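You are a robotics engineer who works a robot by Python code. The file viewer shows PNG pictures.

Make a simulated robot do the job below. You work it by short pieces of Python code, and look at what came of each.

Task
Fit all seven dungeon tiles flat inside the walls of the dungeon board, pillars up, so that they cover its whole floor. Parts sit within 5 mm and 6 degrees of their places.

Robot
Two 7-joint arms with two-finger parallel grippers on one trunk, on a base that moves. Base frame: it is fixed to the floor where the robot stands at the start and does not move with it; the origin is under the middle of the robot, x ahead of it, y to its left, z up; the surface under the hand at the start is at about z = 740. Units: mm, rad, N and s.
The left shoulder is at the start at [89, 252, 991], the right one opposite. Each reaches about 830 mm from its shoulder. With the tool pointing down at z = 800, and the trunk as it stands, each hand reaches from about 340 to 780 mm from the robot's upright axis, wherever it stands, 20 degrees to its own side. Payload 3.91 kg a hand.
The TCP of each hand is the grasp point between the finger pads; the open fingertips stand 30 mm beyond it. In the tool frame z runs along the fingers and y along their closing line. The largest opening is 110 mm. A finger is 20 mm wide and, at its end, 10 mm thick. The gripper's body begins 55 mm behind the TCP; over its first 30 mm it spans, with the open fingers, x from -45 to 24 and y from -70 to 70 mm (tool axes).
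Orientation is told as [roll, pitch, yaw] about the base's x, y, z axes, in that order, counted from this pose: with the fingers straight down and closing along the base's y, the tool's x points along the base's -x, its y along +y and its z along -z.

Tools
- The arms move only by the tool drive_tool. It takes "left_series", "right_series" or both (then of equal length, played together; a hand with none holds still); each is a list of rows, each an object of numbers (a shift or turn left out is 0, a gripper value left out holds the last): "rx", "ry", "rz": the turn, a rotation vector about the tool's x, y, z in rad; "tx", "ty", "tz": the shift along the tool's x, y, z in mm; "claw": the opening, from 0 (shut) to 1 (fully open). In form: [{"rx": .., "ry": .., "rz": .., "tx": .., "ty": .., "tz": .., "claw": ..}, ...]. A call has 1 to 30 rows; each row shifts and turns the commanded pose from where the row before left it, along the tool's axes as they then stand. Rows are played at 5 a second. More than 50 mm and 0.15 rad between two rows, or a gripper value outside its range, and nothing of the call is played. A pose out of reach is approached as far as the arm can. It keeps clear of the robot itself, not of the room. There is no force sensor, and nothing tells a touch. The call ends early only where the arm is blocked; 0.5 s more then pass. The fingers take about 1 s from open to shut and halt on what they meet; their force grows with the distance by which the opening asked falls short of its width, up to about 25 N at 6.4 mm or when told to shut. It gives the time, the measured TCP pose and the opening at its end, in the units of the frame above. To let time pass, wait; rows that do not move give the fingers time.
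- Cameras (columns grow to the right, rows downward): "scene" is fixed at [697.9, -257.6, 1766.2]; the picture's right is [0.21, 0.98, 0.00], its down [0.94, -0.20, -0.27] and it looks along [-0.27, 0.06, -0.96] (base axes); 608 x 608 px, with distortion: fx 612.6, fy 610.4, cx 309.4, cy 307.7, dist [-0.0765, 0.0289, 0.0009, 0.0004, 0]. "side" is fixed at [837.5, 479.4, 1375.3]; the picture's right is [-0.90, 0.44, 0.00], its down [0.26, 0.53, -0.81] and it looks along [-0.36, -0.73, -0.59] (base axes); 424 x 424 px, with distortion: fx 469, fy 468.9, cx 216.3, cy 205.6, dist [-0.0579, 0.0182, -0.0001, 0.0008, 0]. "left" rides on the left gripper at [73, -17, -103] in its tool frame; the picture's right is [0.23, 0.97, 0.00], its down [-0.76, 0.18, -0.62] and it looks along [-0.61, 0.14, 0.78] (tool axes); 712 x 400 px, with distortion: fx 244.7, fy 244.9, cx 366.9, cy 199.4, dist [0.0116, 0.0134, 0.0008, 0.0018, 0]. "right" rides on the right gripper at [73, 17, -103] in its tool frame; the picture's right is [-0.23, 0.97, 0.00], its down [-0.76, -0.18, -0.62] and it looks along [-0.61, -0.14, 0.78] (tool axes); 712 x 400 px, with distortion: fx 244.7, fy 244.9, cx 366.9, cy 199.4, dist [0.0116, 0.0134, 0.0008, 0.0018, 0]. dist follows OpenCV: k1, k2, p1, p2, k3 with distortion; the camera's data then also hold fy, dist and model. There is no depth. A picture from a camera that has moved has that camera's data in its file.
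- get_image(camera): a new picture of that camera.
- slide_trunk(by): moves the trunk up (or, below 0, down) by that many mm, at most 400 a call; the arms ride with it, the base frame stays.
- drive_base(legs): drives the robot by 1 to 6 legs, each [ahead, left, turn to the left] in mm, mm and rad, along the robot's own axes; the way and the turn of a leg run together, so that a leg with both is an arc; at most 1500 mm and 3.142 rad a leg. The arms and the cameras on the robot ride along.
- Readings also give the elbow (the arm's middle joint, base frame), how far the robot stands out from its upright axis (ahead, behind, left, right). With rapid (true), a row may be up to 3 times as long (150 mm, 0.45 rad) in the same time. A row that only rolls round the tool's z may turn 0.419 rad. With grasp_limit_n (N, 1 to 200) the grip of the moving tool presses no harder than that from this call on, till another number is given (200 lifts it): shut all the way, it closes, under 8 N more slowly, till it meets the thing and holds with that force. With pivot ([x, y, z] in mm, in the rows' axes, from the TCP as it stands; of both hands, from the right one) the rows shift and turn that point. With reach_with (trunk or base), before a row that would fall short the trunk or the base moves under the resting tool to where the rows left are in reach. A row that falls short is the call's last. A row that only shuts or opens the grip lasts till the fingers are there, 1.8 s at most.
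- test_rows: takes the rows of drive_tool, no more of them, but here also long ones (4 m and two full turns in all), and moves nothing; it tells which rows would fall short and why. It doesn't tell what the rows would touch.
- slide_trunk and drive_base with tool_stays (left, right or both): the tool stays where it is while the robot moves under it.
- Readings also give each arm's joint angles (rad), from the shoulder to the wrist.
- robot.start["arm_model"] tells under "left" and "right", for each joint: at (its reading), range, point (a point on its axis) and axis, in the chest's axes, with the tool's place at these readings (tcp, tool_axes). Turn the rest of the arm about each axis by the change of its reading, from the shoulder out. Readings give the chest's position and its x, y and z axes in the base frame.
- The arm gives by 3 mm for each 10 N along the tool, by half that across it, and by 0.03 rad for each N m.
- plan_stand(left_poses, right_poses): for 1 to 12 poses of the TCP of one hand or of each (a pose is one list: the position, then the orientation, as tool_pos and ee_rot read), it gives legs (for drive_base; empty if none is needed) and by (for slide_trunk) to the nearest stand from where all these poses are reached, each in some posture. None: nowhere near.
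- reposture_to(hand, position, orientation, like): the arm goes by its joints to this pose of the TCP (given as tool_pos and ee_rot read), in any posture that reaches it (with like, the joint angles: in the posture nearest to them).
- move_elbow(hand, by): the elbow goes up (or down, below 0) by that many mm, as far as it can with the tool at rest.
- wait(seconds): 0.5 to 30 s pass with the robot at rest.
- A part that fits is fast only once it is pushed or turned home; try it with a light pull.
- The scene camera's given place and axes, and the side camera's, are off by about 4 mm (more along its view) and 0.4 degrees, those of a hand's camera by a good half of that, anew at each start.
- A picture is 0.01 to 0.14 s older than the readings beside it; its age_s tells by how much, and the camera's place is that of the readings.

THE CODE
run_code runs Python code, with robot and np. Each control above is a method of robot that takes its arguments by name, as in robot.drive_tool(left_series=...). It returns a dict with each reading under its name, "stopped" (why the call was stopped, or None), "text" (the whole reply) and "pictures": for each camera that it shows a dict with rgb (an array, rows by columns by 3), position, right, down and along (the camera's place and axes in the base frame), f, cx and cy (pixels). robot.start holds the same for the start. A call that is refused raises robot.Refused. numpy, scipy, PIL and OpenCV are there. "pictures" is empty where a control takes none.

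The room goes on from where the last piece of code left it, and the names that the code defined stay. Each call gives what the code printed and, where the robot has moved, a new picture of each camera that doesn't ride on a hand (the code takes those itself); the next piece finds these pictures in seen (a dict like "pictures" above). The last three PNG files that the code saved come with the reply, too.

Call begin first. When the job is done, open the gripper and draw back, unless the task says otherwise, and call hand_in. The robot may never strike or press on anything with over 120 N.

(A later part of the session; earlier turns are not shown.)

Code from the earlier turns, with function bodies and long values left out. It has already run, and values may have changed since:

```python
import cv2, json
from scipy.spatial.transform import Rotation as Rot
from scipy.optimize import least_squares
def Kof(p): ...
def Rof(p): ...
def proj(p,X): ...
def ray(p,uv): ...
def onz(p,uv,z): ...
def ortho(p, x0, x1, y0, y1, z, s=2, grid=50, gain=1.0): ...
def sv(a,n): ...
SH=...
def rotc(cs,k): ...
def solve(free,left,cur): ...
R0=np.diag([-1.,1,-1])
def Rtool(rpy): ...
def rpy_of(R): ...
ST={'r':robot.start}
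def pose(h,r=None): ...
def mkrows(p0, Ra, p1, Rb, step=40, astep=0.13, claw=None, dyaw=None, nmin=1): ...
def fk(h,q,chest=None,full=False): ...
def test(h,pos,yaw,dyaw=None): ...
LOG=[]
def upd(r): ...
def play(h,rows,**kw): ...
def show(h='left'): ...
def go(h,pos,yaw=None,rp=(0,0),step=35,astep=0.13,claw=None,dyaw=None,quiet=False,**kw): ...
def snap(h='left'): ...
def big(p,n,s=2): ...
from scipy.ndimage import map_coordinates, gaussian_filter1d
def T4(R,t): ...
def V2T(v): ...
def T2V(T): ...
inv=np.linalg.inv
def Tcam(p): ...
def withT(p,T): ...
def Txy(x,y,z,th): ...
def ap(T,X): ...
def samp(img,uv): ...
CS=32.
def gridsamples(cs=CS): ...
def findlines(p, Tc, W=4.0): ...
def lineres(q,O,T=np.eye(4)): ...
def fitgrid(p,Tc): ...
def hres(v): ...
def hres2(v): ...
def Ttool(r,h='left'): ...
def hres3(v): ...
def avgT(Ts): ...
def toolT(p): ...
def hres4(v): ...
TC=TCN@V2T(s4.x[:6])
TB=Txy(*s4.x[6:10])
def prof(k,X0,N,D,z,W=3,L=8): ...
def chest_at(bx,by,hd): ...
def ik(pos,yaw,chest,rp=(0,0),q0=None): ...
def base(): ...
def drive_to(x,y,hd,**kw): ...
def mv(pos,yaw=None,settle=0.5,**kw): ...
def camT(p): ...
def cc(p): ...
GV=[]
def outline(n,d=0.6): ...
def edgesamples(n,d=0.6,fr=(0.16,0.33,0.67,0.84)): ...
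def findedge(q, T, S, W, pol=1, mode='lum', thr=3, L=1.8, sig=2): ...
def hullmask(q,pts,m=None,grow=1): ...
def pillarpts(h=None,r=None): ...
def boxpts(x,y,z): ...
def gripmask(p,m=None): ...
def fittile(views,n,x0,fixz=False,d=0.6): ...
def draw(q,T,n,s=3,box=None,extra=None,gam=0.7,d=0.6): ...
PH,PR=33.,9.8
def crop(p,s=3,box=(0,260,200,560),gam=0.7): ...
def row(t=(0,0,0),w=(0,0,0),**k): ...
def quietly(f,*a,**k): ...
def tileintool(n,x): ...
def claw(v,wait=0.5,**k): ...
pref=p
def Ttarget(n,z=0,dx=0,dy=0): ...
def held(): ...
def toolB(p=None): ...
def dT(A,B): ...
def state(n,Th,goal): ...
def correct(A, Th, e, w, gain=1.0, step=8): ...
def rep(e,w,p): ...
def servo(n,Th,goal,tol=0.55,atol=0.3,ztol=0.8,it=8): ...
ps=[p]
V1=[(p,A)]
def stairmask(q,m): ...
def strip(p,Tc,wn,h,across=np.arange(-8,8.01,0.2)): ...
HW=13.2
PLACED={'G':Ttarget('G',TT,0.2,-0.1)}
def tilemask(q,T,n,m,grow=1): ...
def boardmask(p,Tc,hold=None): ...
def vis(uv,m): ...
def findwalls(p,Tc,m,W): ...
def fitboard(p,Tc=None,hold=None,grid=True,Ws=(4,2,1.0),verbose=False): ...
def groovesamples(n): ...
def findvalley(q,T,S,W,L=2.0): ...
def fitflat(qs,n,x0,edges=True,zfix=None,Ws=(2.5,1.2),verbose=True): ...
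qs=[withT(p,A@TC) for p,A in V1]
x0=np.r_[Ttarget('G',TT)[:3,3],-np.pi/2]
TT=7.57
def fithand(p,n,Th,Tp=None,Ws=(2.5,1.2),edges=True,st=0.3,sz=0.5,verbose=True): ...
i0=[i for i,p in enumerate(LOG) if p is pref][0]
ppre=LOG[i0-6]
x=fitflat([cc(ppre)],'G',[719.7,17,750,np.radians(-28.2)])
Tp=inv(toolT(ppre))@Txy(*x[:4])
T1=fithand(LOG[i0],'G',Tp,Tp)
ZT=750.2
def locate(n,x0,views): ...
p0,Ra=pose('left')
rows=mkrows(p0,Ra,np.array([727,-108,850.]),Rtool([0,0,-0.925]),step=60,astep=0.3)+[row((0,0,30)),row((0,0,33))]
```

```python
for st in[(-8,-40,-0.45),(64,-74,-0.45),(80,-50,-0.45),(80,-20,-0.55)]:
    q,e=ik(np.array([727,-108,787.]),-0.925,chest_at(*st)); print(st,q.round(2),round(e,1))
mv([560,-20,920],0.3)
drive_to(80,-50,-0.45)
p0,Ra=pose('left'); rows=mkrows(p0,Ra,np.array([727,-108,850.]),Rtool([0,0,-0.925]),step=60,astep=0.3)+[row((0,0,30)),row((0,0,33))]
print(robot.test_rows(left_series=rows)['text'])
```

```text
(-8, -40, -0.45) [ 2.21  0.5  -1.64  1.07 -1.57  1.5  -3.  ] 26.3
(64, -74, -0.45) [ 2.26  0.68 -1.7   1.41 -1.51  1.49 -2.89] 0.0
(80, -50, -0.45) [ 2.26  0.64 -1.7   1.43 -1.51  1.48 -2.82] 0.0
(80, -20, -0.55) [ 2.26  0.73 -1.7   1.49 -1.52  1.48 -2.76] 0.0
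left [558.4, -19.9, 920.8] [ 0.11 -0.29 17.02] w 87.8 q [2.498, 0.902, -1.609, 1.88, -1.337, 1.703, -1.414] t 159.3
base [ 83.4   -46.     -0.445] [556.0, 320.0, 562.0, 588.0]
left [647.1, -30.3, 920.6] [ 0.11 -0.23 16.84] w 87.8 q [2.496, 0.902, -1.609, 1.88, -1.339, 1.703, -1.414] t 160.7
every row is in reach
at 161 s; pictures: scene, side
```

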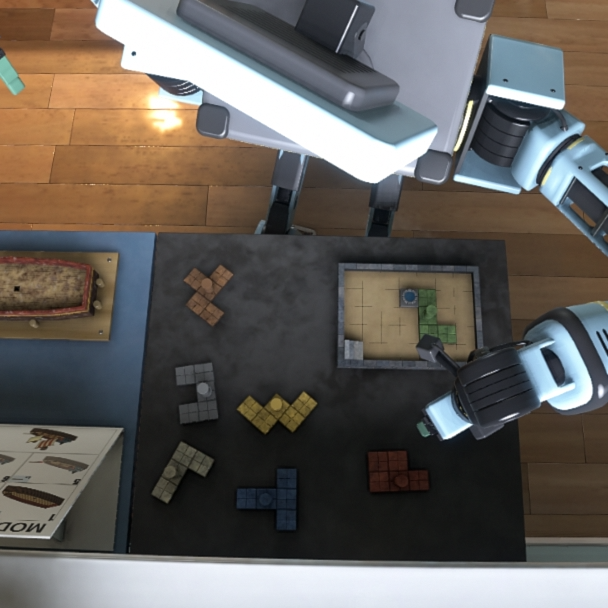

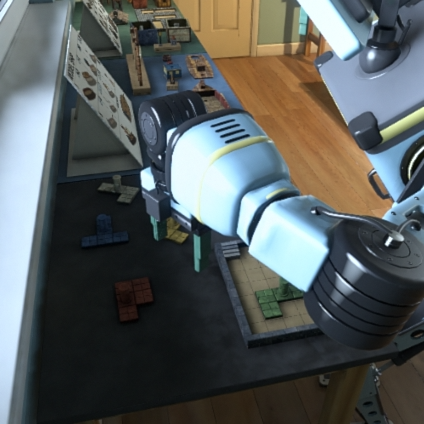

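```python
def capview(p,x,s=12,h=None):
    T=Txy(*x[:4]); q=withT(p,inv(T)@camT(p)); o=ortho(q,-16,16,-16,16,h or PH,s,grid=0)
    o=np.clip((o-o.min())*255./(o.max()-o.min()),0,255).astype(np.uint8)
    for a_ in np.arange(12)*np.pi/6: cv2.circle(o,(int((16+PR*np.sin(a_))*s),int((16+PR*np.cos(a_))*s)),2,(255,0,255),-1)
    return o
mv([690,-80,870],-0.3)
mv([727,-108,835],-0.925,step=20); p=snap()
xP=locate('P',[727,-108,ZT,np.radians(-8)],[p]); PH=32.
sv(draw(cc(p),Txy(*xP),'P',box=(0,230,200,560)),'a.png'); sv(capview(p,xP),'b.png')
```

```text
left [690.1, -81.5, 871.6] [  0.23   0.11 -17.25] w 87.8 q [2.354, 0.744, -1.604, 1.66, -1.447, 1.639, -2.079] t 162.7
left [727.5, -106.7, 836.0] [ -0.11  -0.29 -52.88] w 87.8 q [2.295, 0.637, -1.641, 1.452, -1.489, 1.566, -2.806] t 164.7
P [ 727.8  -106.28  751.1 ] -10.51 d 1.05 [(50, 70)] 0.18
at 165 s; pictures: scene, side, a.png, b.png
```

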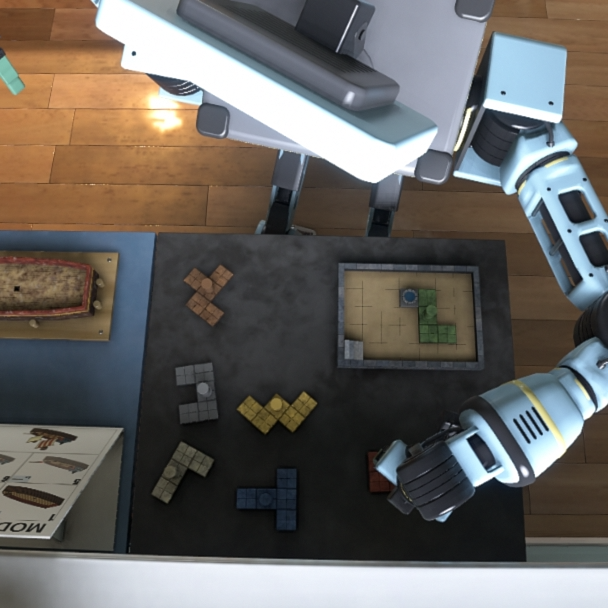

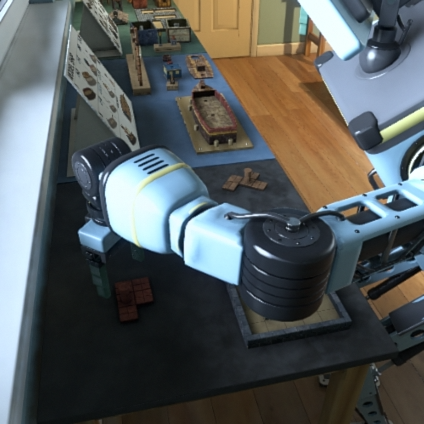

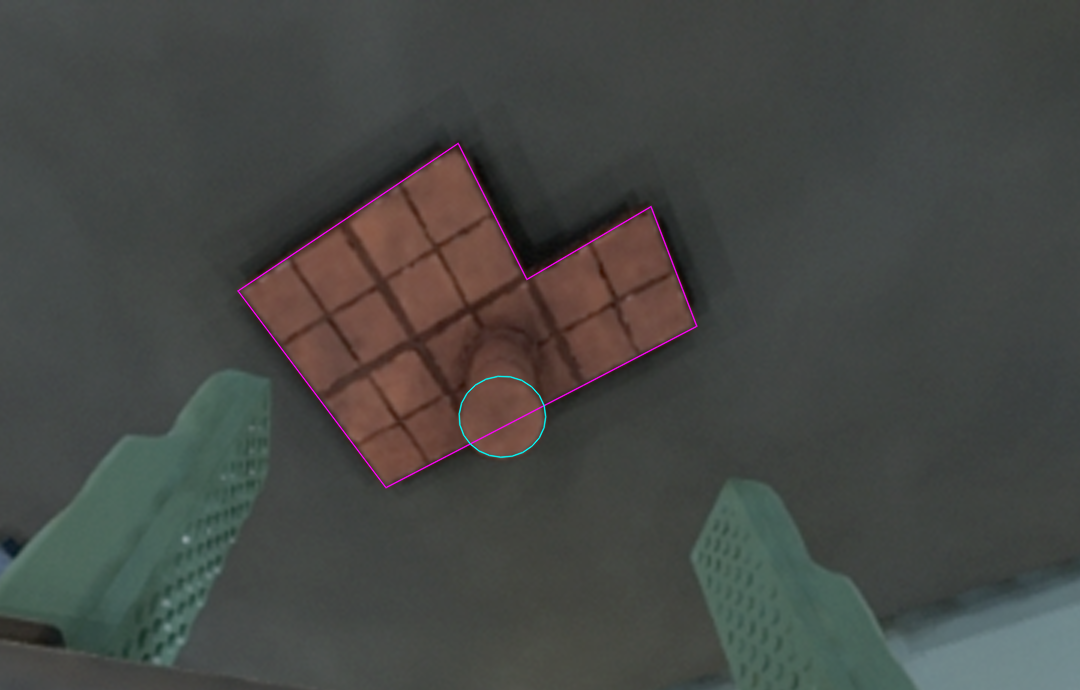

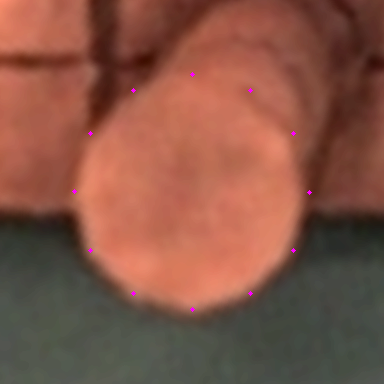

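```python
def capharm(q,h=32.):
    a_=np.arange(0,360,3)*np.pi/180; rr=np.arange(8,11.5,0.05); c0=np.zeros(2)
    for it in range(3):
        X=np.stack([c0[0]+rr[None]*np.cos(a_)[:,None],c0[1]+rr[None]*np.sin(a_)[:,None],np.full((len(a_),len(rr)),h)],-1)
        f=samp(q['rgb'].astype(float).mean(2),proj(q,X)); g=abs(np.gradient(gaussian_filter1d(f,3,axis=1,mode='nearest'),axis=1)); R=rr[g.argmax(1)]; w=g.max(1); w=(w>np.percentile(w,35))&(R>8.2)&(R<11.3)
        B=np.c_[np.ones(len(a_)),np.cos(a_),np.sin(a_),np.cos(2*a_),np.sin(2*a_)]
        co=least_squares(lambda c:(B@c-R)[w],[9.5,0,0,0,0],loss='soft_l1',f_scale=0.2).x; c0=c0+co[1:3]
    res=np.clip(R-B@co,-.4,.4)*w
    print('R',co[0].round(2),'c',c0.round(2),{k:(round(abs(z)*2/w.sum(),3),round(np.degrees(np.angle(z))/k)) for k in(8,9,10,11,12,14,16) for z in[(res*np.exp(1j*k*a_)).sum()]})
for p_,A_ in V1: capharm(withT(p_,inv(PLACED['G'])@A_@TC))
capharm(withT(p,inv(Txy(*xP))@camT(p)))
sv(np.hstack([ortho(withT(p_,inv(PLACED['G'])@A_@TC),-16,16,-16,16,32,16,grid=0) for p_,A_ in V1]),'a.png')
```

```text
R 9.26 c [-0.23  0.49] {8: (np.float64(0.058), 7), 9: (np.float64(0.017), 14), 10: (np.float64(0.013), 4), 11: (np.float64(0.068), 9), 12: (np.float64(0.093), 0), 14: (np.float64(0.03), -9), 16: (np.float64(0.028), -3)}
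R 9.47 c [-0.36 -0.48] {8: (np.float64(0.05), 10), 9: (np.float64(0.051), -3), 10: (np.float64(0.077), 14), 11: (np.float64(0.058), 9), 12: (np.float64(0.118), -2), 14: (np.float64(0.043), -10), 16: (np.float64(0.073), -5)}
R 9.61 c [-0.01 -0.15] {8: (np.float64(0.039), 20), 9: (np.float64(0.025), 11), 10: (np.float64(0.023), 5), 11: (np.float64(0.06), 3), 12: (np.float64(0.078), 1), 14: (np.float64(0.034), -4), 16: (np.float64(0.03), -5)}
at 165 s; pictures: a.png
```

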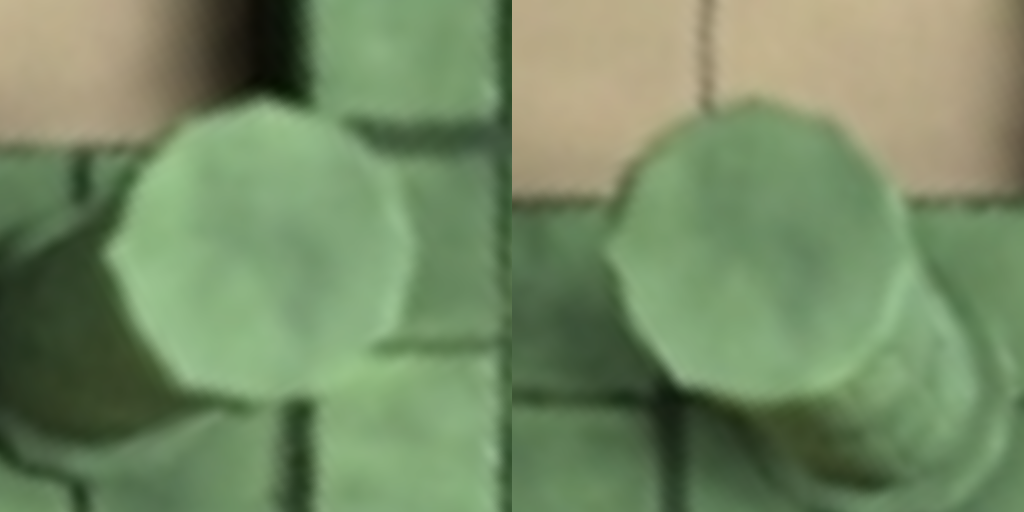

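```python
def intool(n,x):
    p=snap(); x_=quietly(locate,n,x,[p]); return inv(toolT(p))@Txy(*x_),p,x_
def grasp(n,x,phi,zt=37.5,tilt=0.):
    # phi: tile yaw in the hand (deg); tilt: lean of the tool about its closing axis (rad)
    want=T4(Rot.from_rotvec([0,tilt,0]).as_matrix()@R0@Rot.from_euler('z',phi,degrees=True).as_matrix(),[0,0,0])
    want[:3,3]=np.array([0,0,zt-18])-want[:3,:3]@[0,0,18]      # pad centre line crosses the pillar 18 mm up
    claw(0.32,0.3,grasp_limit_n=200)
    for up,tol in((32,1.5),(0,0.8)):
        goal=want@Txy(0,0,-up,0)
        for i in range(6):
            Tt,p,x=intool(n,x); D=Tt@inv(goal); e=Tt[:3,3]-goal[:3,3]; w=np.degrees(Rot.from_matrix(D[:3,:3]).as_rotvec())
            print(' off',e.round(2),w.round(2))
            if abs(e).max()<tol and abs(w).max()<0.7: break
            play('left',mkrows(np.zeros(3),np.eye(3),D[:3,3],D[:3,:3],step=10,astep=0.08)); upd(robot.wait(seconds=0.5))
        else:
            if abs(e).max()>1.6: raise RuntimeError('not centred')
    ym=rpy_of(pose('left')[1])[2]; ST['yaw']+=(ym-ST['yaw']+np.pi)%(2*np.pi)-np.pi
    print('width',claw(0.0,1.0)); held(); ims=[]
    p=snap(); Th=fithand(p,n,Tt,Tt); ims.append(draw(withT(p,TC),Th,n,box=(20,240,240,500)))
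    up=want[:3,2]
    for dz in(4,8):
        play('left',[row(up*dz/2)]*2); upd(robot.wait(seconds=1.0)); p=snap(); held(); T2=fithand(p,n,Th,Tt,st=1.0)
    ims.append(draw(withT(p,TC),Th,n,box=(20,240,240,500))); sv(np.hstack(ims),'a.png'); show()
    return fithand(p,n,Th,Tt),Tt,p
ThP,TpP,pP=grasp('P',xP,45)
```

```text
Traceback (most recent call last):
  File "code41", line 26, in <module>
    ThP,TpP,pP=grasp('P',xP,45)
               ~~~~~^^^^^^^^^^^
  File "code41", line 8, in grasp
    claw(0.32,0.3,grasp_limit_n=200)
    ~~~~^^^^^^^^^^^^^^^^^^^^^^^^^^^^
  File "code22", line 4, in claw
    if wait: upd(robot.wait(seconds=wait))
                 ~~~~~~~~~~^^^^^^^^^^^^^^
Refused: 0.3 is not a number from 0.5 to 30
at 165 s; pictures: scene, side
```

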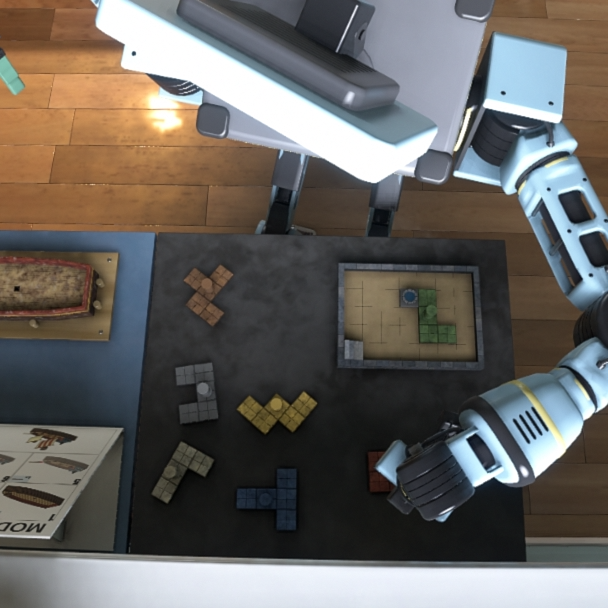

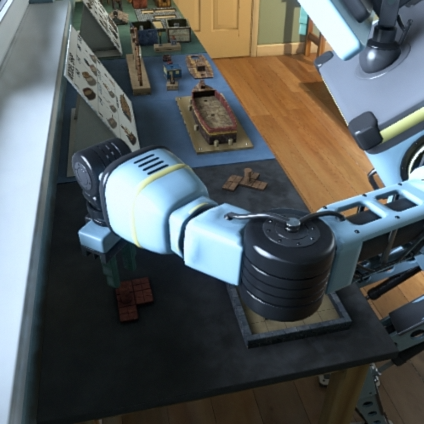

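```python
def claw(v,wait=0.5,**k):
    upd(robot.drive_tool(left_series=[{'claw':float(v)}],**k))
    if wait: upd(robot.wait(seconds=max(wait,0.5)))
    return ST['r']['left_width']
ThP,TpP,pP=grasp('P',xP,45)
```

```text
off [ 0.55  0.96 14.71] [-0.14  0.24  2.57]
 off [-0.12 -0.51 -0.98] [-0.16  0.01 -0.11]
 off [-0.1  -0.5  30.97] [-0.16  0.01 -0.12]
 off [-0.4   1.13 -0.2 ] [-0.12  0.02 -0.14]
 off [-0.22  0.21  0.5 ] [ 0.29  0.11 -0.  ]
width 17.3
in hand [-0.24 -0.07 38.  ] [ 0.01  0.3  45.02] n 32 56 d 0.94 res 0.16
in hand [-0.21 -0.05 37.97] [ 0.1   0.32 45.06] n 32 56 d 0.93 res 0.13
in hand [-0.27 -0.1  38.02] [ 0.1   0.12 45.05] n 32 56 d 0.93 res 0.14
left [728.8, -104.8, 801.6] [  0.34  -0.11 -55.35] w 17.3 q [2.238, 0.639, -1.651, 1.459, -1.538, 1.517, -2.847] t 175.4
in hand [-0.27 -0.1  38.04] [ 0.08  0.16 45.04] n 32 56 d 0.93 res 0.15
at 175 s; pictures: scene, side, a.png
```

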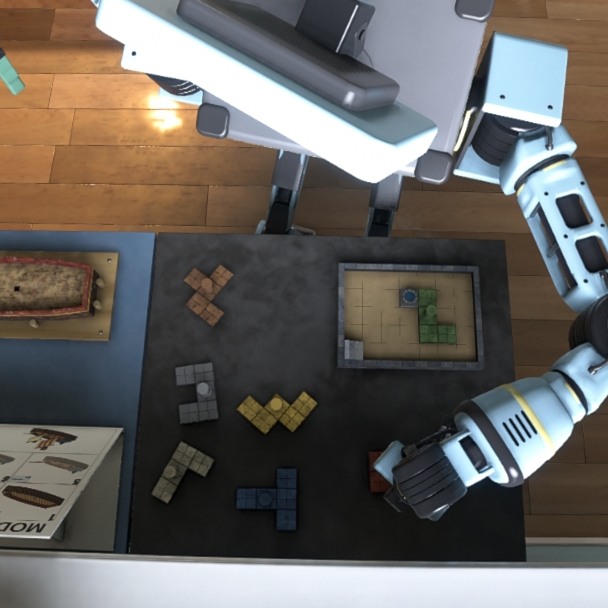

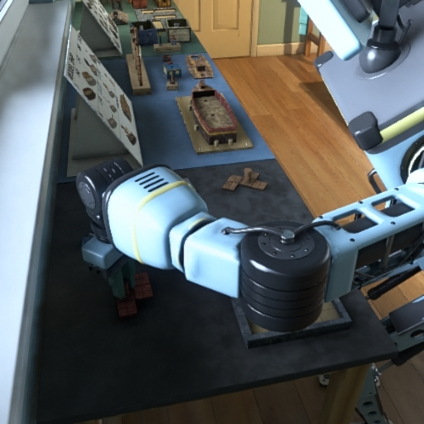

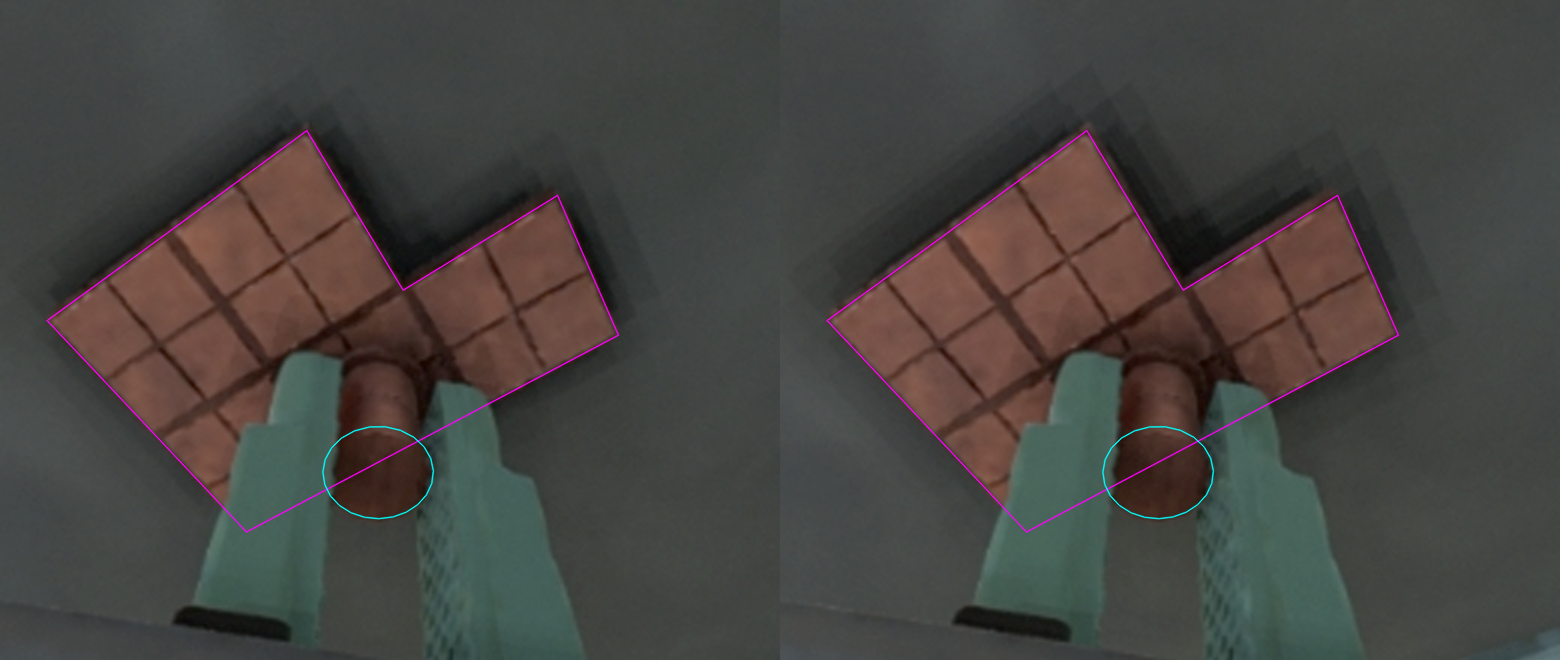

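```python
pos=pose('left')[0]; mv([pos[0],pos[1],850],step=10); held()
mv([660,-80,850],0.0,step=15,astep=0.1); held()
mv([600,-60,850],1.8,step=15,astep=0.1); held(); p=snap(); fithand(p,'P',ThP,TpP)
drive_to(-10,-10,-0.12); held(); p=snap(); fithand(p,'P',ThP,TpP,edges=False); print(ST['r']['left_elbow'])
```

```text
left [726.3, -105.2, 849.8] [ -0.06   0.23 -55.41] w 17.3 q [2.304, 0.637, -1.611, 1.449, -1.487, 1.607, -2.852] t 177.4
left [663.7, -80.8, 848.2] [ 0.06 -0.11  0.29] w 17.3 q [2.344, 0.771, -1.646, 1.777, -1.463, 1.576, -1.688] t 180.2
left [600.5, -62.0, 850.0] [  0.23   0.11 102.73] w 17.3 q [2.389, 0.85, -1.684, 2.035, -1.436, 1.541, 0.272] t 184.7
in hand [-0.26 -0.6  37.84] [ 0.18  0.23 44.86] n 32 56 d 1.1 res 0.15
base [-6.5   -8.2   -0.112] [555.0, 320.0, 549.0, 589.0]
left [480.9, 143.6, 851.6] [  0.     0.17 122.27] w 17.3 q [2.391, 0.85, -1.686, 2.04, -1.44, 1.541, 0.284] t 187.0
in hand [-0.03 -0.34 37.88] [-0.28  0.5  44.68] n 32 0 d 0.83 res 0.14
[365.3, 429.4, 1047.7]
at 187 s; pictures: scene, side
```

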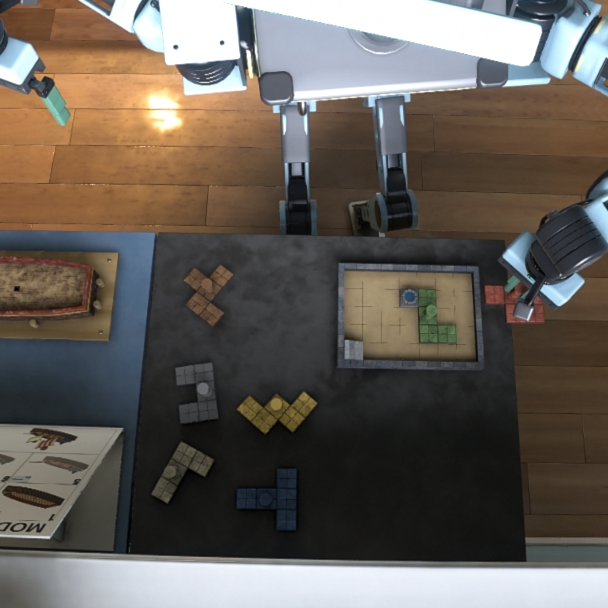

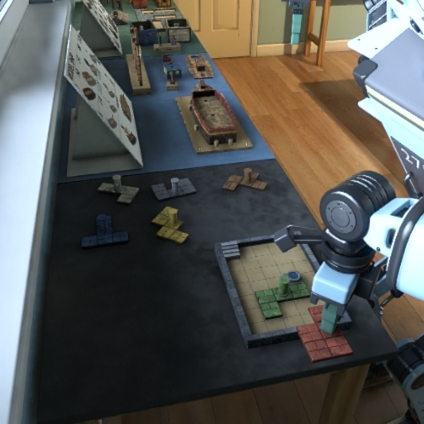

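```python
def fitsil(p,n,Th,Tp,Ws=(2,1.0),st=0.3,sz=0.5,verbose=True,ret=False):
    # silhouette: top edge where the side is hidden, bottom edge where the side shows
    q=withT(p,TC); gm=gripmask(p); S=edgesamples(n,d=0.5,fr=(0.1,0.2,0.3,0.4,0.5,0.6,0.7,0.8,0.9))
    cam=ap(inv(Th),TC[:3,3]); see=((cam-S[:,:3])*S[:,6:9]).sum(1)>0; S[see,2]=-TT; S[~see,2]=-0.5
    cs=set(SH[n]); keep=[]
    for s_ in S:   # drop samples whose outside is covered by the tile itself
        X=s_[:3]+s_[6:9]*2.5; good=True
        for z in np.linspace(-TT,0,5):
            for a_ in(-2,2):
                Xa=X+s_[3:6]*a_; Y=cam+(Xa-cam)*(z-cam[2])/(Xa[2]-cam[2])
                if (int(round(Y[0]/CS)),int(round(Y[1]/CS))) in cs: good=False
        keep.append(good)
    S=S[keep]
    for W in Ws:
        q['mask']=hullmask(q,ap(Th,pillarpts()),gm.copy())>0
        E=findedge(q,Th,S,W,mode='rgb',thr=10,L=1.2)
        def f(v):
            T=Th@V2T(v); E2=E.copy(); E2[:,:3]-=E[:,10:13]*v[6]
            return np.r_[lineres(q,E2,T),(T[:2,2]-Tp[:2,2])*57.3/st*0.25,(T[2,3]-Tp[2,3])/sz*0.25,v[6]/0.2*0.25]
        s=least_squares(f,np.zeros(7),loss='soft_l1',f_scale=0.2,x_scale=[1,1,1,.02,.02,.02,1]); Th=Th@V2T(s.x)
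    if verbose: print('silhouette',Th[:3,3].round(2),np.degrees(Rot.from_matrix(R0@Th[:3,:3]).as_euler('xyz')).round(2),'n',len(E),'d',round(0.5+s.x[6],2),'res',np.median(abs(s.fun)).round(2))
    return (Th,E) if ret else Th
def drawsil(p,n,Th,E,s=4,box=(20,240,230,500)):
    q=withT(p,TC); im=draw(q,Th,n,s=s,box=(0,400,0,712),d=0.5,gam=0.8).copy()
    for u in E[:,6:8]: cv2.circle(im,tuple(int(v) for v in((u+.5)*s-.5).round()),2,(255,255,0),-1)
    return im[box[0]*s:box[1]*s,box[2]*s:box[3]*s]
X=ap(TB,[-5,-45,0]); mv([470,60,852],2.12,step=15); mv([X[0],X[1],850],2.12,step=15); held(); p=snap()
fithand(p,'P',ThP,TpP,edges=False); Ts,E=fitsil(p,'P',ThP,TpP,ret=True); sv(drawsil(p,'P',Ts,E),'a.png')
```

```text
left [469.4, 60.3, 853.9] [ -0.17   0.06 121.75] w 17.3 q [2.388, 0.613, -1.641, 1.974, -1.417, 1.546, 0.45] t 189.2
left [447.8, -64.1, 847.9] [  0.     0.   121.18] w 17.3 q [2.405, 0.244, -1.644, 1.768, -1.386, 1.51, 0.597] t 191.9
in hand [-0.11 -0.43 37.89] [-0.21  0.46 44.69] n 32 0 d 0.83 res 0.15
silhouette [-0.17  0.7  37.95] [-1.13 -0.27 45.45] n 63 d 1.0 res 0.18
at 192 s; pictures: scene, side, a.png
```

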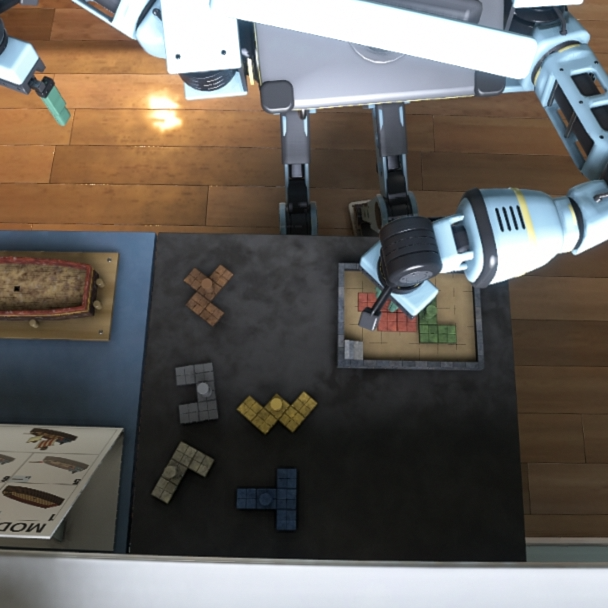

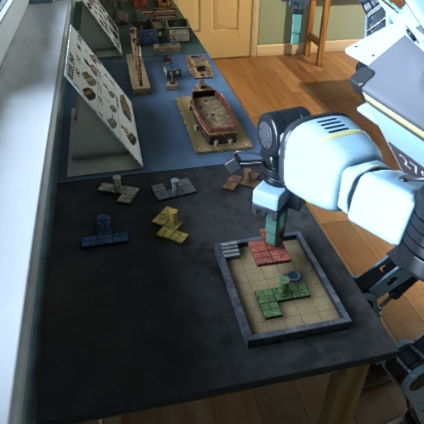

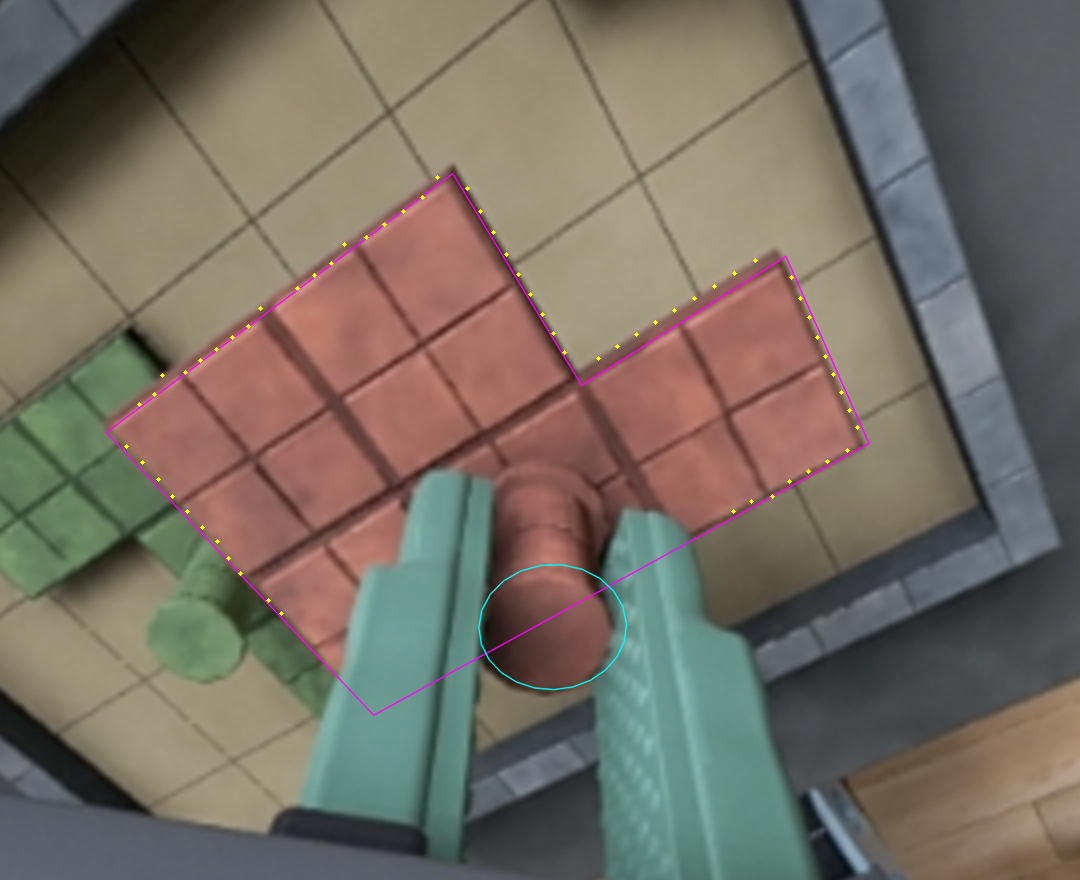

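```python
def edgereport(p,n,Th,chroma,W=4):
    q=withT(p,TC); q['mask']=hullmask(q,ap(Th,pillarpts()),gripmask(p))>0
    c=chroma(p['rgb'].astype(float)); q['rgb']=np.dstack([c]*3); cam=ap(inv(Th),TC[:3,3])
    for a,b,N in outline(n,0.5):
        D=(b-a)/np.linalg.norm(b-a); S=np.array([np.r_[a+(b-a)*f,0,D,0,N,0] for f in(0.2,0.3,0.4,0.5,0.6,0.7,0.8)])
        E=findedge(q,Th,S,W,pol=1,thr=1,L=1.5,sig=3)
        if len(E): print(((a+b)/2).round(),N,'slope',(((cam[:2]-a)@N)/cam[2]).round(2),'off',np.median(E[:,8]).round(2),E[:,8].std().round(2),len(E))
edgereport(p,'P',ThP,lambda c:(c[...,0]-c[...,1]))
print(); edgereport(pP,'P',ThP,lambda c:(c[...,0]-c[...,1]))
sv(np.vstack([cv2.resize((255*(p_['rgb'][55:140,330:460]/255.)**g_).astype(np.uint8),None,fx=9,fy=9,interpolation=cv2.INTER_CUBIC) for p_,g_ in((p,1),(pP,0.55))]),'a.png')
```

```text
[16. 32.] [1. 0.] slope -0.55 off -0.58 0.03 6
[-16.  32.] [-1.  0.] slope 0.33 off 1.66 0.08 7
[ 0. 48.] [0. 1.] slope -0.06 off -0.38 0.04 7
[-48. -32.] [-1.  0.] slope 0.1 off 0.47 0.2 7
[-32. -48.] [ 0. -1.] slope -0.61 off -0.31 0.05 7
[-48.  -0.] [-1.  0.] slope 0.1 off 0.11 0.12 7
[-32.  16.] [0. 1.] slope 0.16 off -0.33 0.07 7

[16. 32.] [1. 0.] slope -0.55 off -0.25 0.07 6
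[-16.  32.] [-1.  0.] slope 0.33 off -0.1 0.93 7
[ 0. 48.] [0. 1.] slope -0.06 off -0.2 0.05 7
[-48. -32.] [-1.  0.] slope 0.1 off -0.09 0.27 7
[-32. -48.] [ 0. -1.] slope -0.61 off -0.32 0.1 7
[-48.  -0.] [-1.  0.] slope 0.1 off -0.0 0.11 7
[-32.  16.] [0. 1.] slope 0.16 off -0.27 0.13 7
at 192 s; pictures: a.png
```

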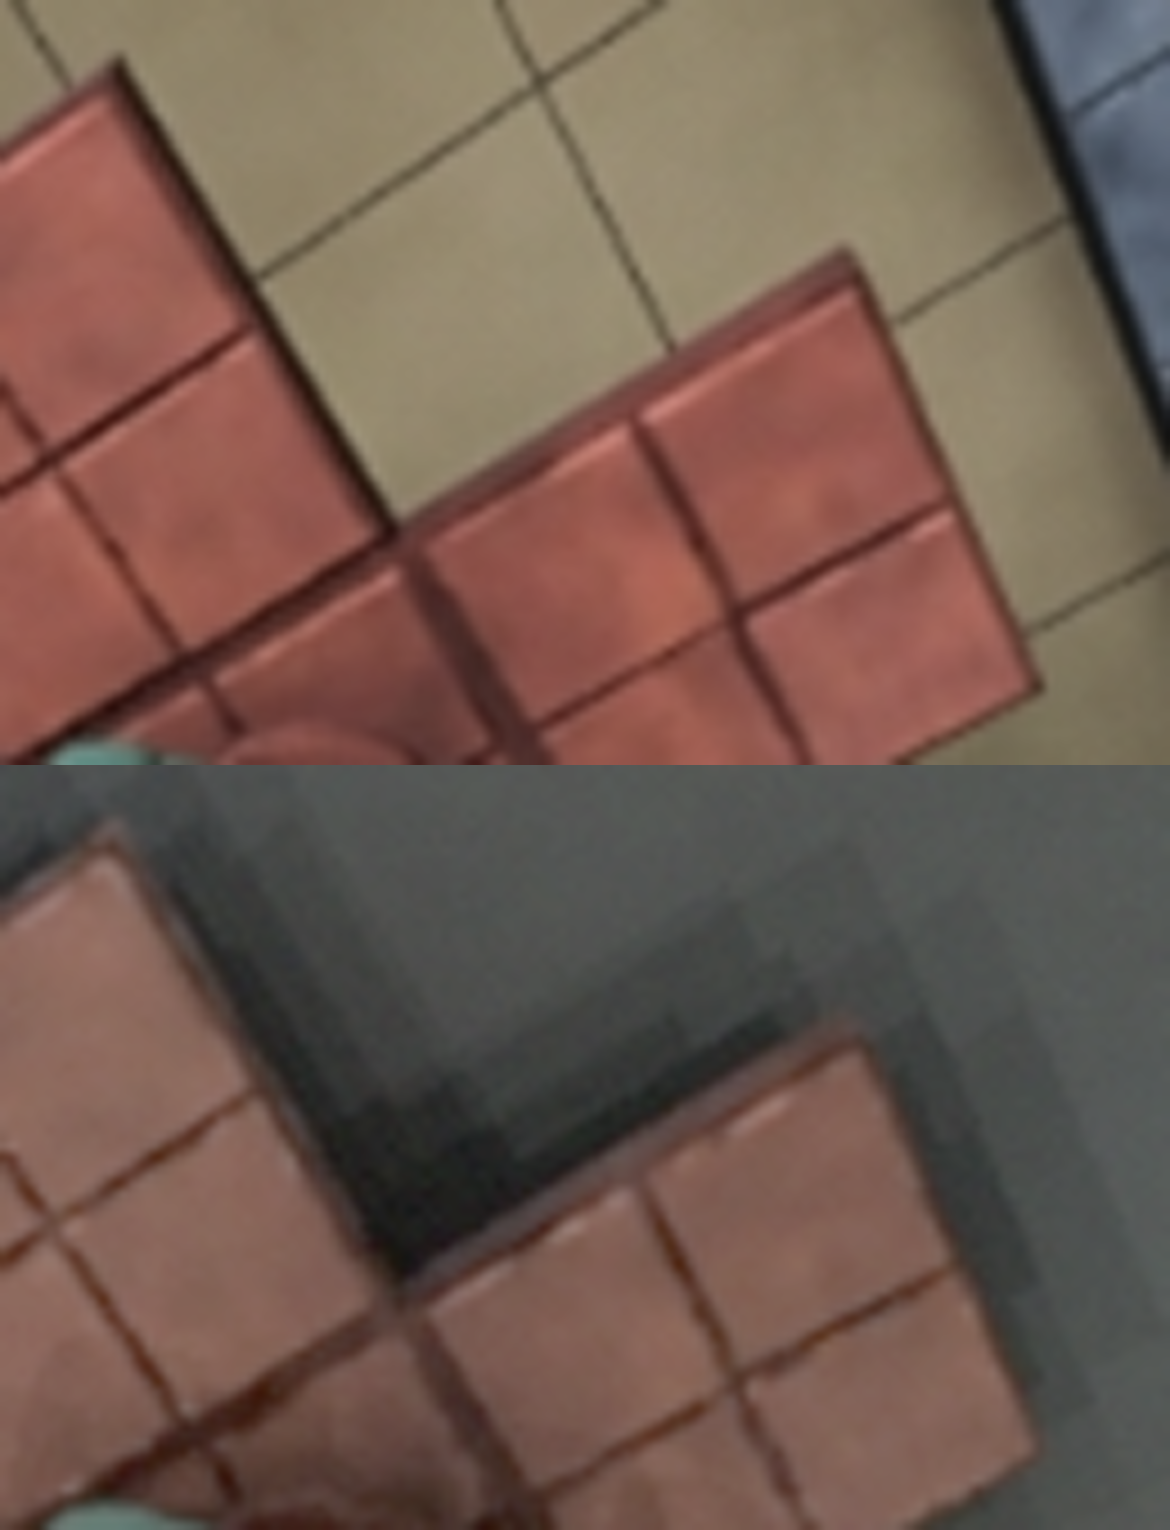

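```python
def state(n,Th,goal):
    p=snap(); A=fitboard(p,hold=(n,Th))@inv(TC); Tt=A@Th
    e=Tt[:3,3]-goal[:3,3]; w=Rot.from_matrix(Tt[:3,:3]@goal[:3,:3].T).as_rotvec()
    return A,p,e,w
def rep(e,w,p): print('e',e.round(2),'w',np.degrees(w).round(2),'width',p['r']['left_width'],ST.get('nfit'))
def over(n,Th,z=50,yawhint=None,**kw):
    Tg=TB@Ttarget(n,z)@inv(Th); rpy=rpy_of(Tg[:3,:3]); yh=ST['yaw'] if yawhint is None else yawhint
    yaw=yh+(rpy[2]-yh+np.pi)%(2*np.pi)-np.pi
    return mv(Tg[:3,3],yaw,rp=rpy[:2],step=15,astep=0.1,**kw)
def viewplace(p,n,Th,A,name='a.png',s=3,box=(0,260,130,600)):
    q=withT(p,TC); ex=[]
    for (a,b) in [((-80.45,-112.4),(-80.45,112.4)),((80.45,-112.4),(80.45,112.4)),((-80.45,-112.4),(80.45,-112.4)),((-80.45,112.4),(80.45,112.4))]:
        X=ap(inv(A),np.c_[np.linspace(a,b,30),np.full(30,HW)]); uv=proj(q,X); X=X[(abs(uv[:,0]-356)<500)&(abs(uv[:,1]-200)<300)]
        if len(X)>1: ex.append((X,(255,255,0)))
    sv(draw(q,Th,n,s=s,box=box,extra=ex),name)
over('P',ThP,56); held()
A,p,e,w,ok=servo('P',ThP,Ttarget('P',24,-0.1,-0.2),tol=0.5)
viewplace(p,'P',ThP,A)
```

```text
left [420.4, 54.6, 845.0] [  0.34  -0.11 121.18] w 17.3 q [2.402, 0.613, -1.651, 2.131, -1.405, 1.513, 0.593] t 194.7
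e [ 1.8  -0.01 31.37] w [-0.06  0.25 -0.34] width 17.3 (13, 8, 31, 0.28)
e [-1.2   0.04  0.58] w [-0.07  0.19  0.18] width 17.3 (11, 6, 32, 0.31)
e [-0.14  0.11  1.33] w [-0.13  0.15  0.19] width 17.3 (12, 6, 31, 0.36)
e [0.3  0.46 1.1 ] w [-0.1   0.18  0.19] width 17.3 (11, 6, 33, 0.34)
e [ 0.3   0.43 -0.12] w [-0.08  0.19  0.18] width 17.3 (11, 6, 35, 0.3)
at 200 s; pictures: scene, side, a.png
```

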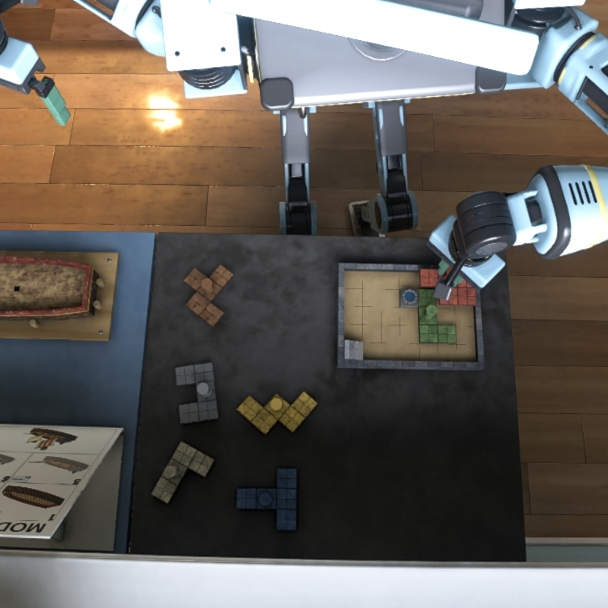

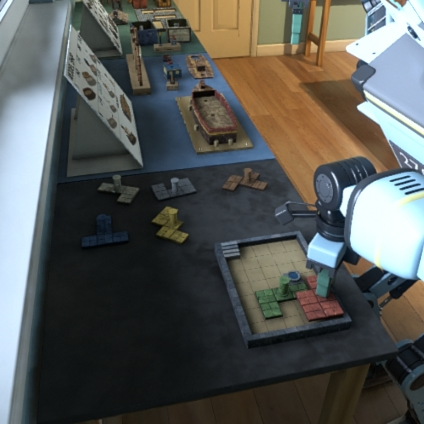

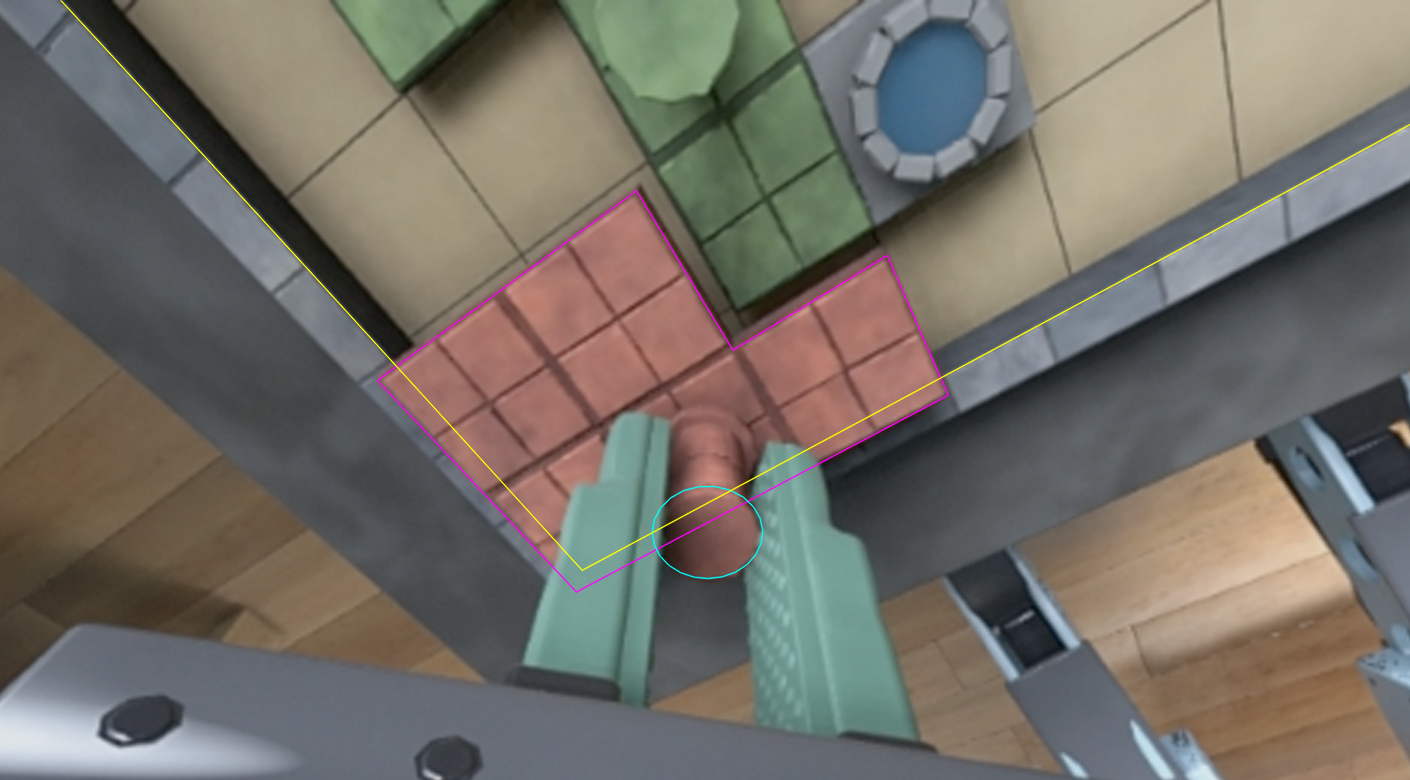

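```python
def lower(n,Th,off=(0,0),zend=TT+0.5,step=3.0,tol=0.7,maxit=16,dth=0.):
    goal=Ttarget(n,0,*off)@Txy(0,0,0,np.radians(dth)); A,p,e,w=state(n,Th,goal); rep(e,w,p); lag=0; w0=w.copy()
    for i in range(maxit):
        z=e[2]
        if z<zend+0.3: return A,p,e,w,True
        if abs(e[:2]).max()>tol: dz=0; ee=np.r_[np.where(abs(e[:2])>tol,e[:2]*0.7,0),0]
        else: dz=min(step,z-zend+0.2); ee=np.r_[e[:2]*0.15,dz]
        correct(A,Th,ee,np.zeros(3))
        A,p,e,w=state(n,Th,goal); rep(e,w,p); held()
        lag+=dz-(z-e[2]); lag=max(lag,0)
        if lag>1.9 or abs(np.degrees(w-w0)[:2]).max()>0.9:
            print('resisted? lag',round(lag,2)); return A,p,e,w,False
    return A,p,e,w,False
A,p,e,w,ok=lower('P',ThP,(-0.1,-0.2)); print(ok); fithand(p,'P',ThP,TpP,edges=False)
viewplace(p,'P',ThP,A)
```

```text
e [ 0.3   0.44 23.88] w [-0.09  0.19  0.18] width 17.3 (12, 6, 35, 0.27)
e [ 0.35 -0.59 20.67] w [-0.09  0.2   0.18] width 17.3 (13, 7, 38, 0.33)
e [ 0.44 -0.56 17.89] w [-0.11  0.18  0.19] width 17.3 (13, 7, 37, 0.3)
e [-0.55 -0.64 15.64] w [-0.1   0.14  0.17] width 17.3 (13, 7, 37, 0.33)
e [-0.56 -0.62 11.32] w [-0.11  0.15  0.16] width 17.3 (12, 9, 36, 0.36)
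e [-0.55  0.38  8.1 ] w [-0.1   0.15  0.16] width 17.3 (11, 9, 39, 0.37)
True
in hand [-0.07 -0.36 37.87] [-0.23  0.47 44.68] n 32 0 d 0.83 res 0.13
at 205 s; pictures: scene, side, a.png
```

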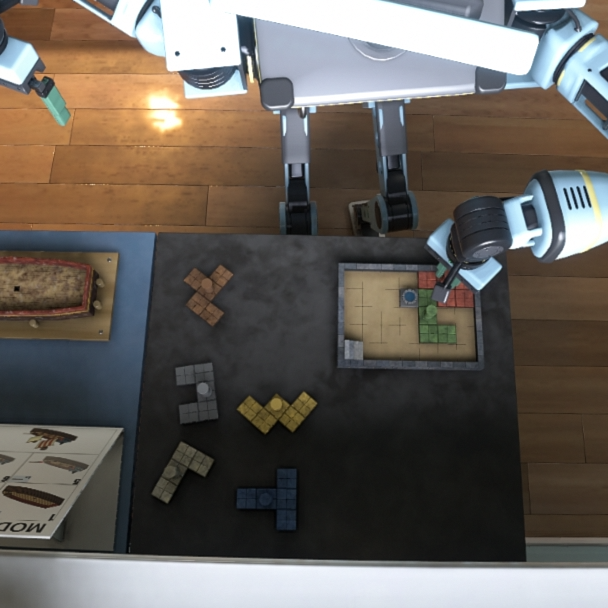

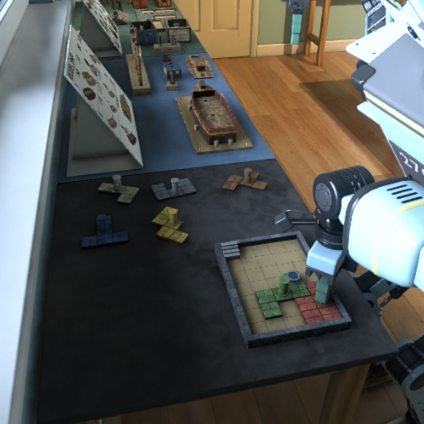

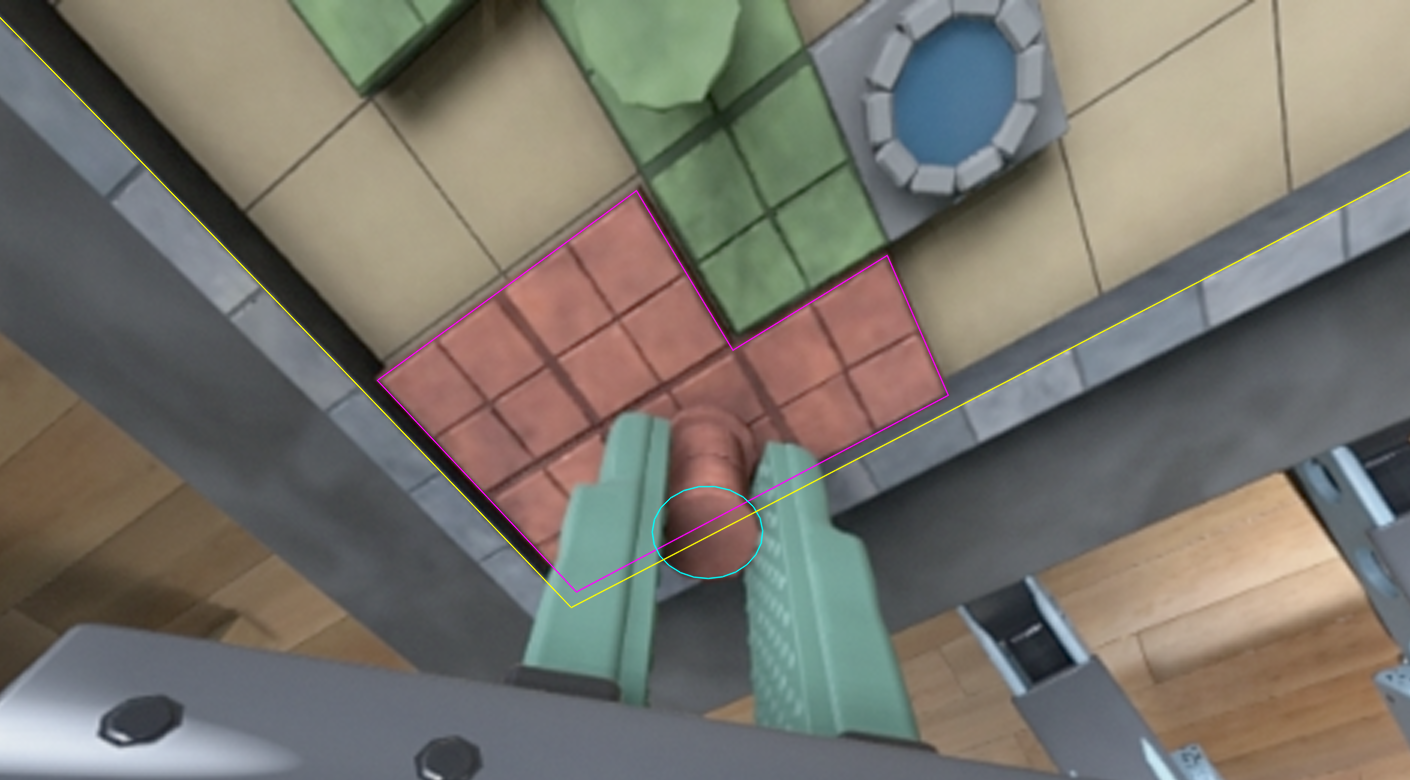

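```python
def release(n,Th,A,opening=0.26):
    claw(opening); up=Th[:3,2]
    play('left',[row(up*8)]*6); upd(robot.wait(seconds=0.5)); show()
    T=A@Th; PLACED[n]=Txy(T[0,3],T[1,3],TT,np.arctan2(T[1,0],T[0,0]))
def survey(names=None,name='a.png',update=True):
    p=snap(); Tc=fitboard(p); q=withT(p,Tc); m,_=boardmask(p,Tc); q['m0']=m.astype(np.uint8)
    for n in names or PLACED:
        T=PLACED[n]; x=np.r_[T[:3,3],np.arctan2(T[1,0],T[0,0])]
        try:
            x=fitflat([q],n,x,edges=False); D=Txy(*x[:4]); G_=Ttarget(n)
            print('   off',(D[:2,3]-G_[:2,3]).round(2),'z',x[2].round(2),'turn',np.degrees(T2V(inv(G_)@D)[5]).round(2))
        except Exception as ex: print(n,'no fit',ex)
    o=ortho(q,-95,95,-127,127,TT,5,grid=0); sv(o,name); return p,Tc
release('P',ThP,A); claw(1.0)
X=ap(TB,[-10,20,0]); mv([X[0],X[1],875],-0.23); _=survey()
```

```text
left [417.6, 53.3, 845.6] [  0.34  -0.23 121.7 ] w 28.4 q [2.412, 0.609, -1.663, 2.138, -1.401, 1.501, 0.611] t 208.2
left [461.5, 1.6, 876.5] [  0.34   0.11 -13.18] w 109.9 q [2.328, 0.433, -1.496, 1.869, -1.422, 1.665, -1.812] t 214.3
G [ 0.05 31.39  7.19] -89.87 d 0.6 [(26, 0)] 0.08
   off [ 0.05 -0.61] z 7.19 turn 0.13
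P [-64.36  64.25   7.68] -180.05 d 0.6 [(43, 0)] 0.17
   off [-0.36  0.25] z 7.68 turn -0.05
at 214 s; pictures: scene, side, a.png
```

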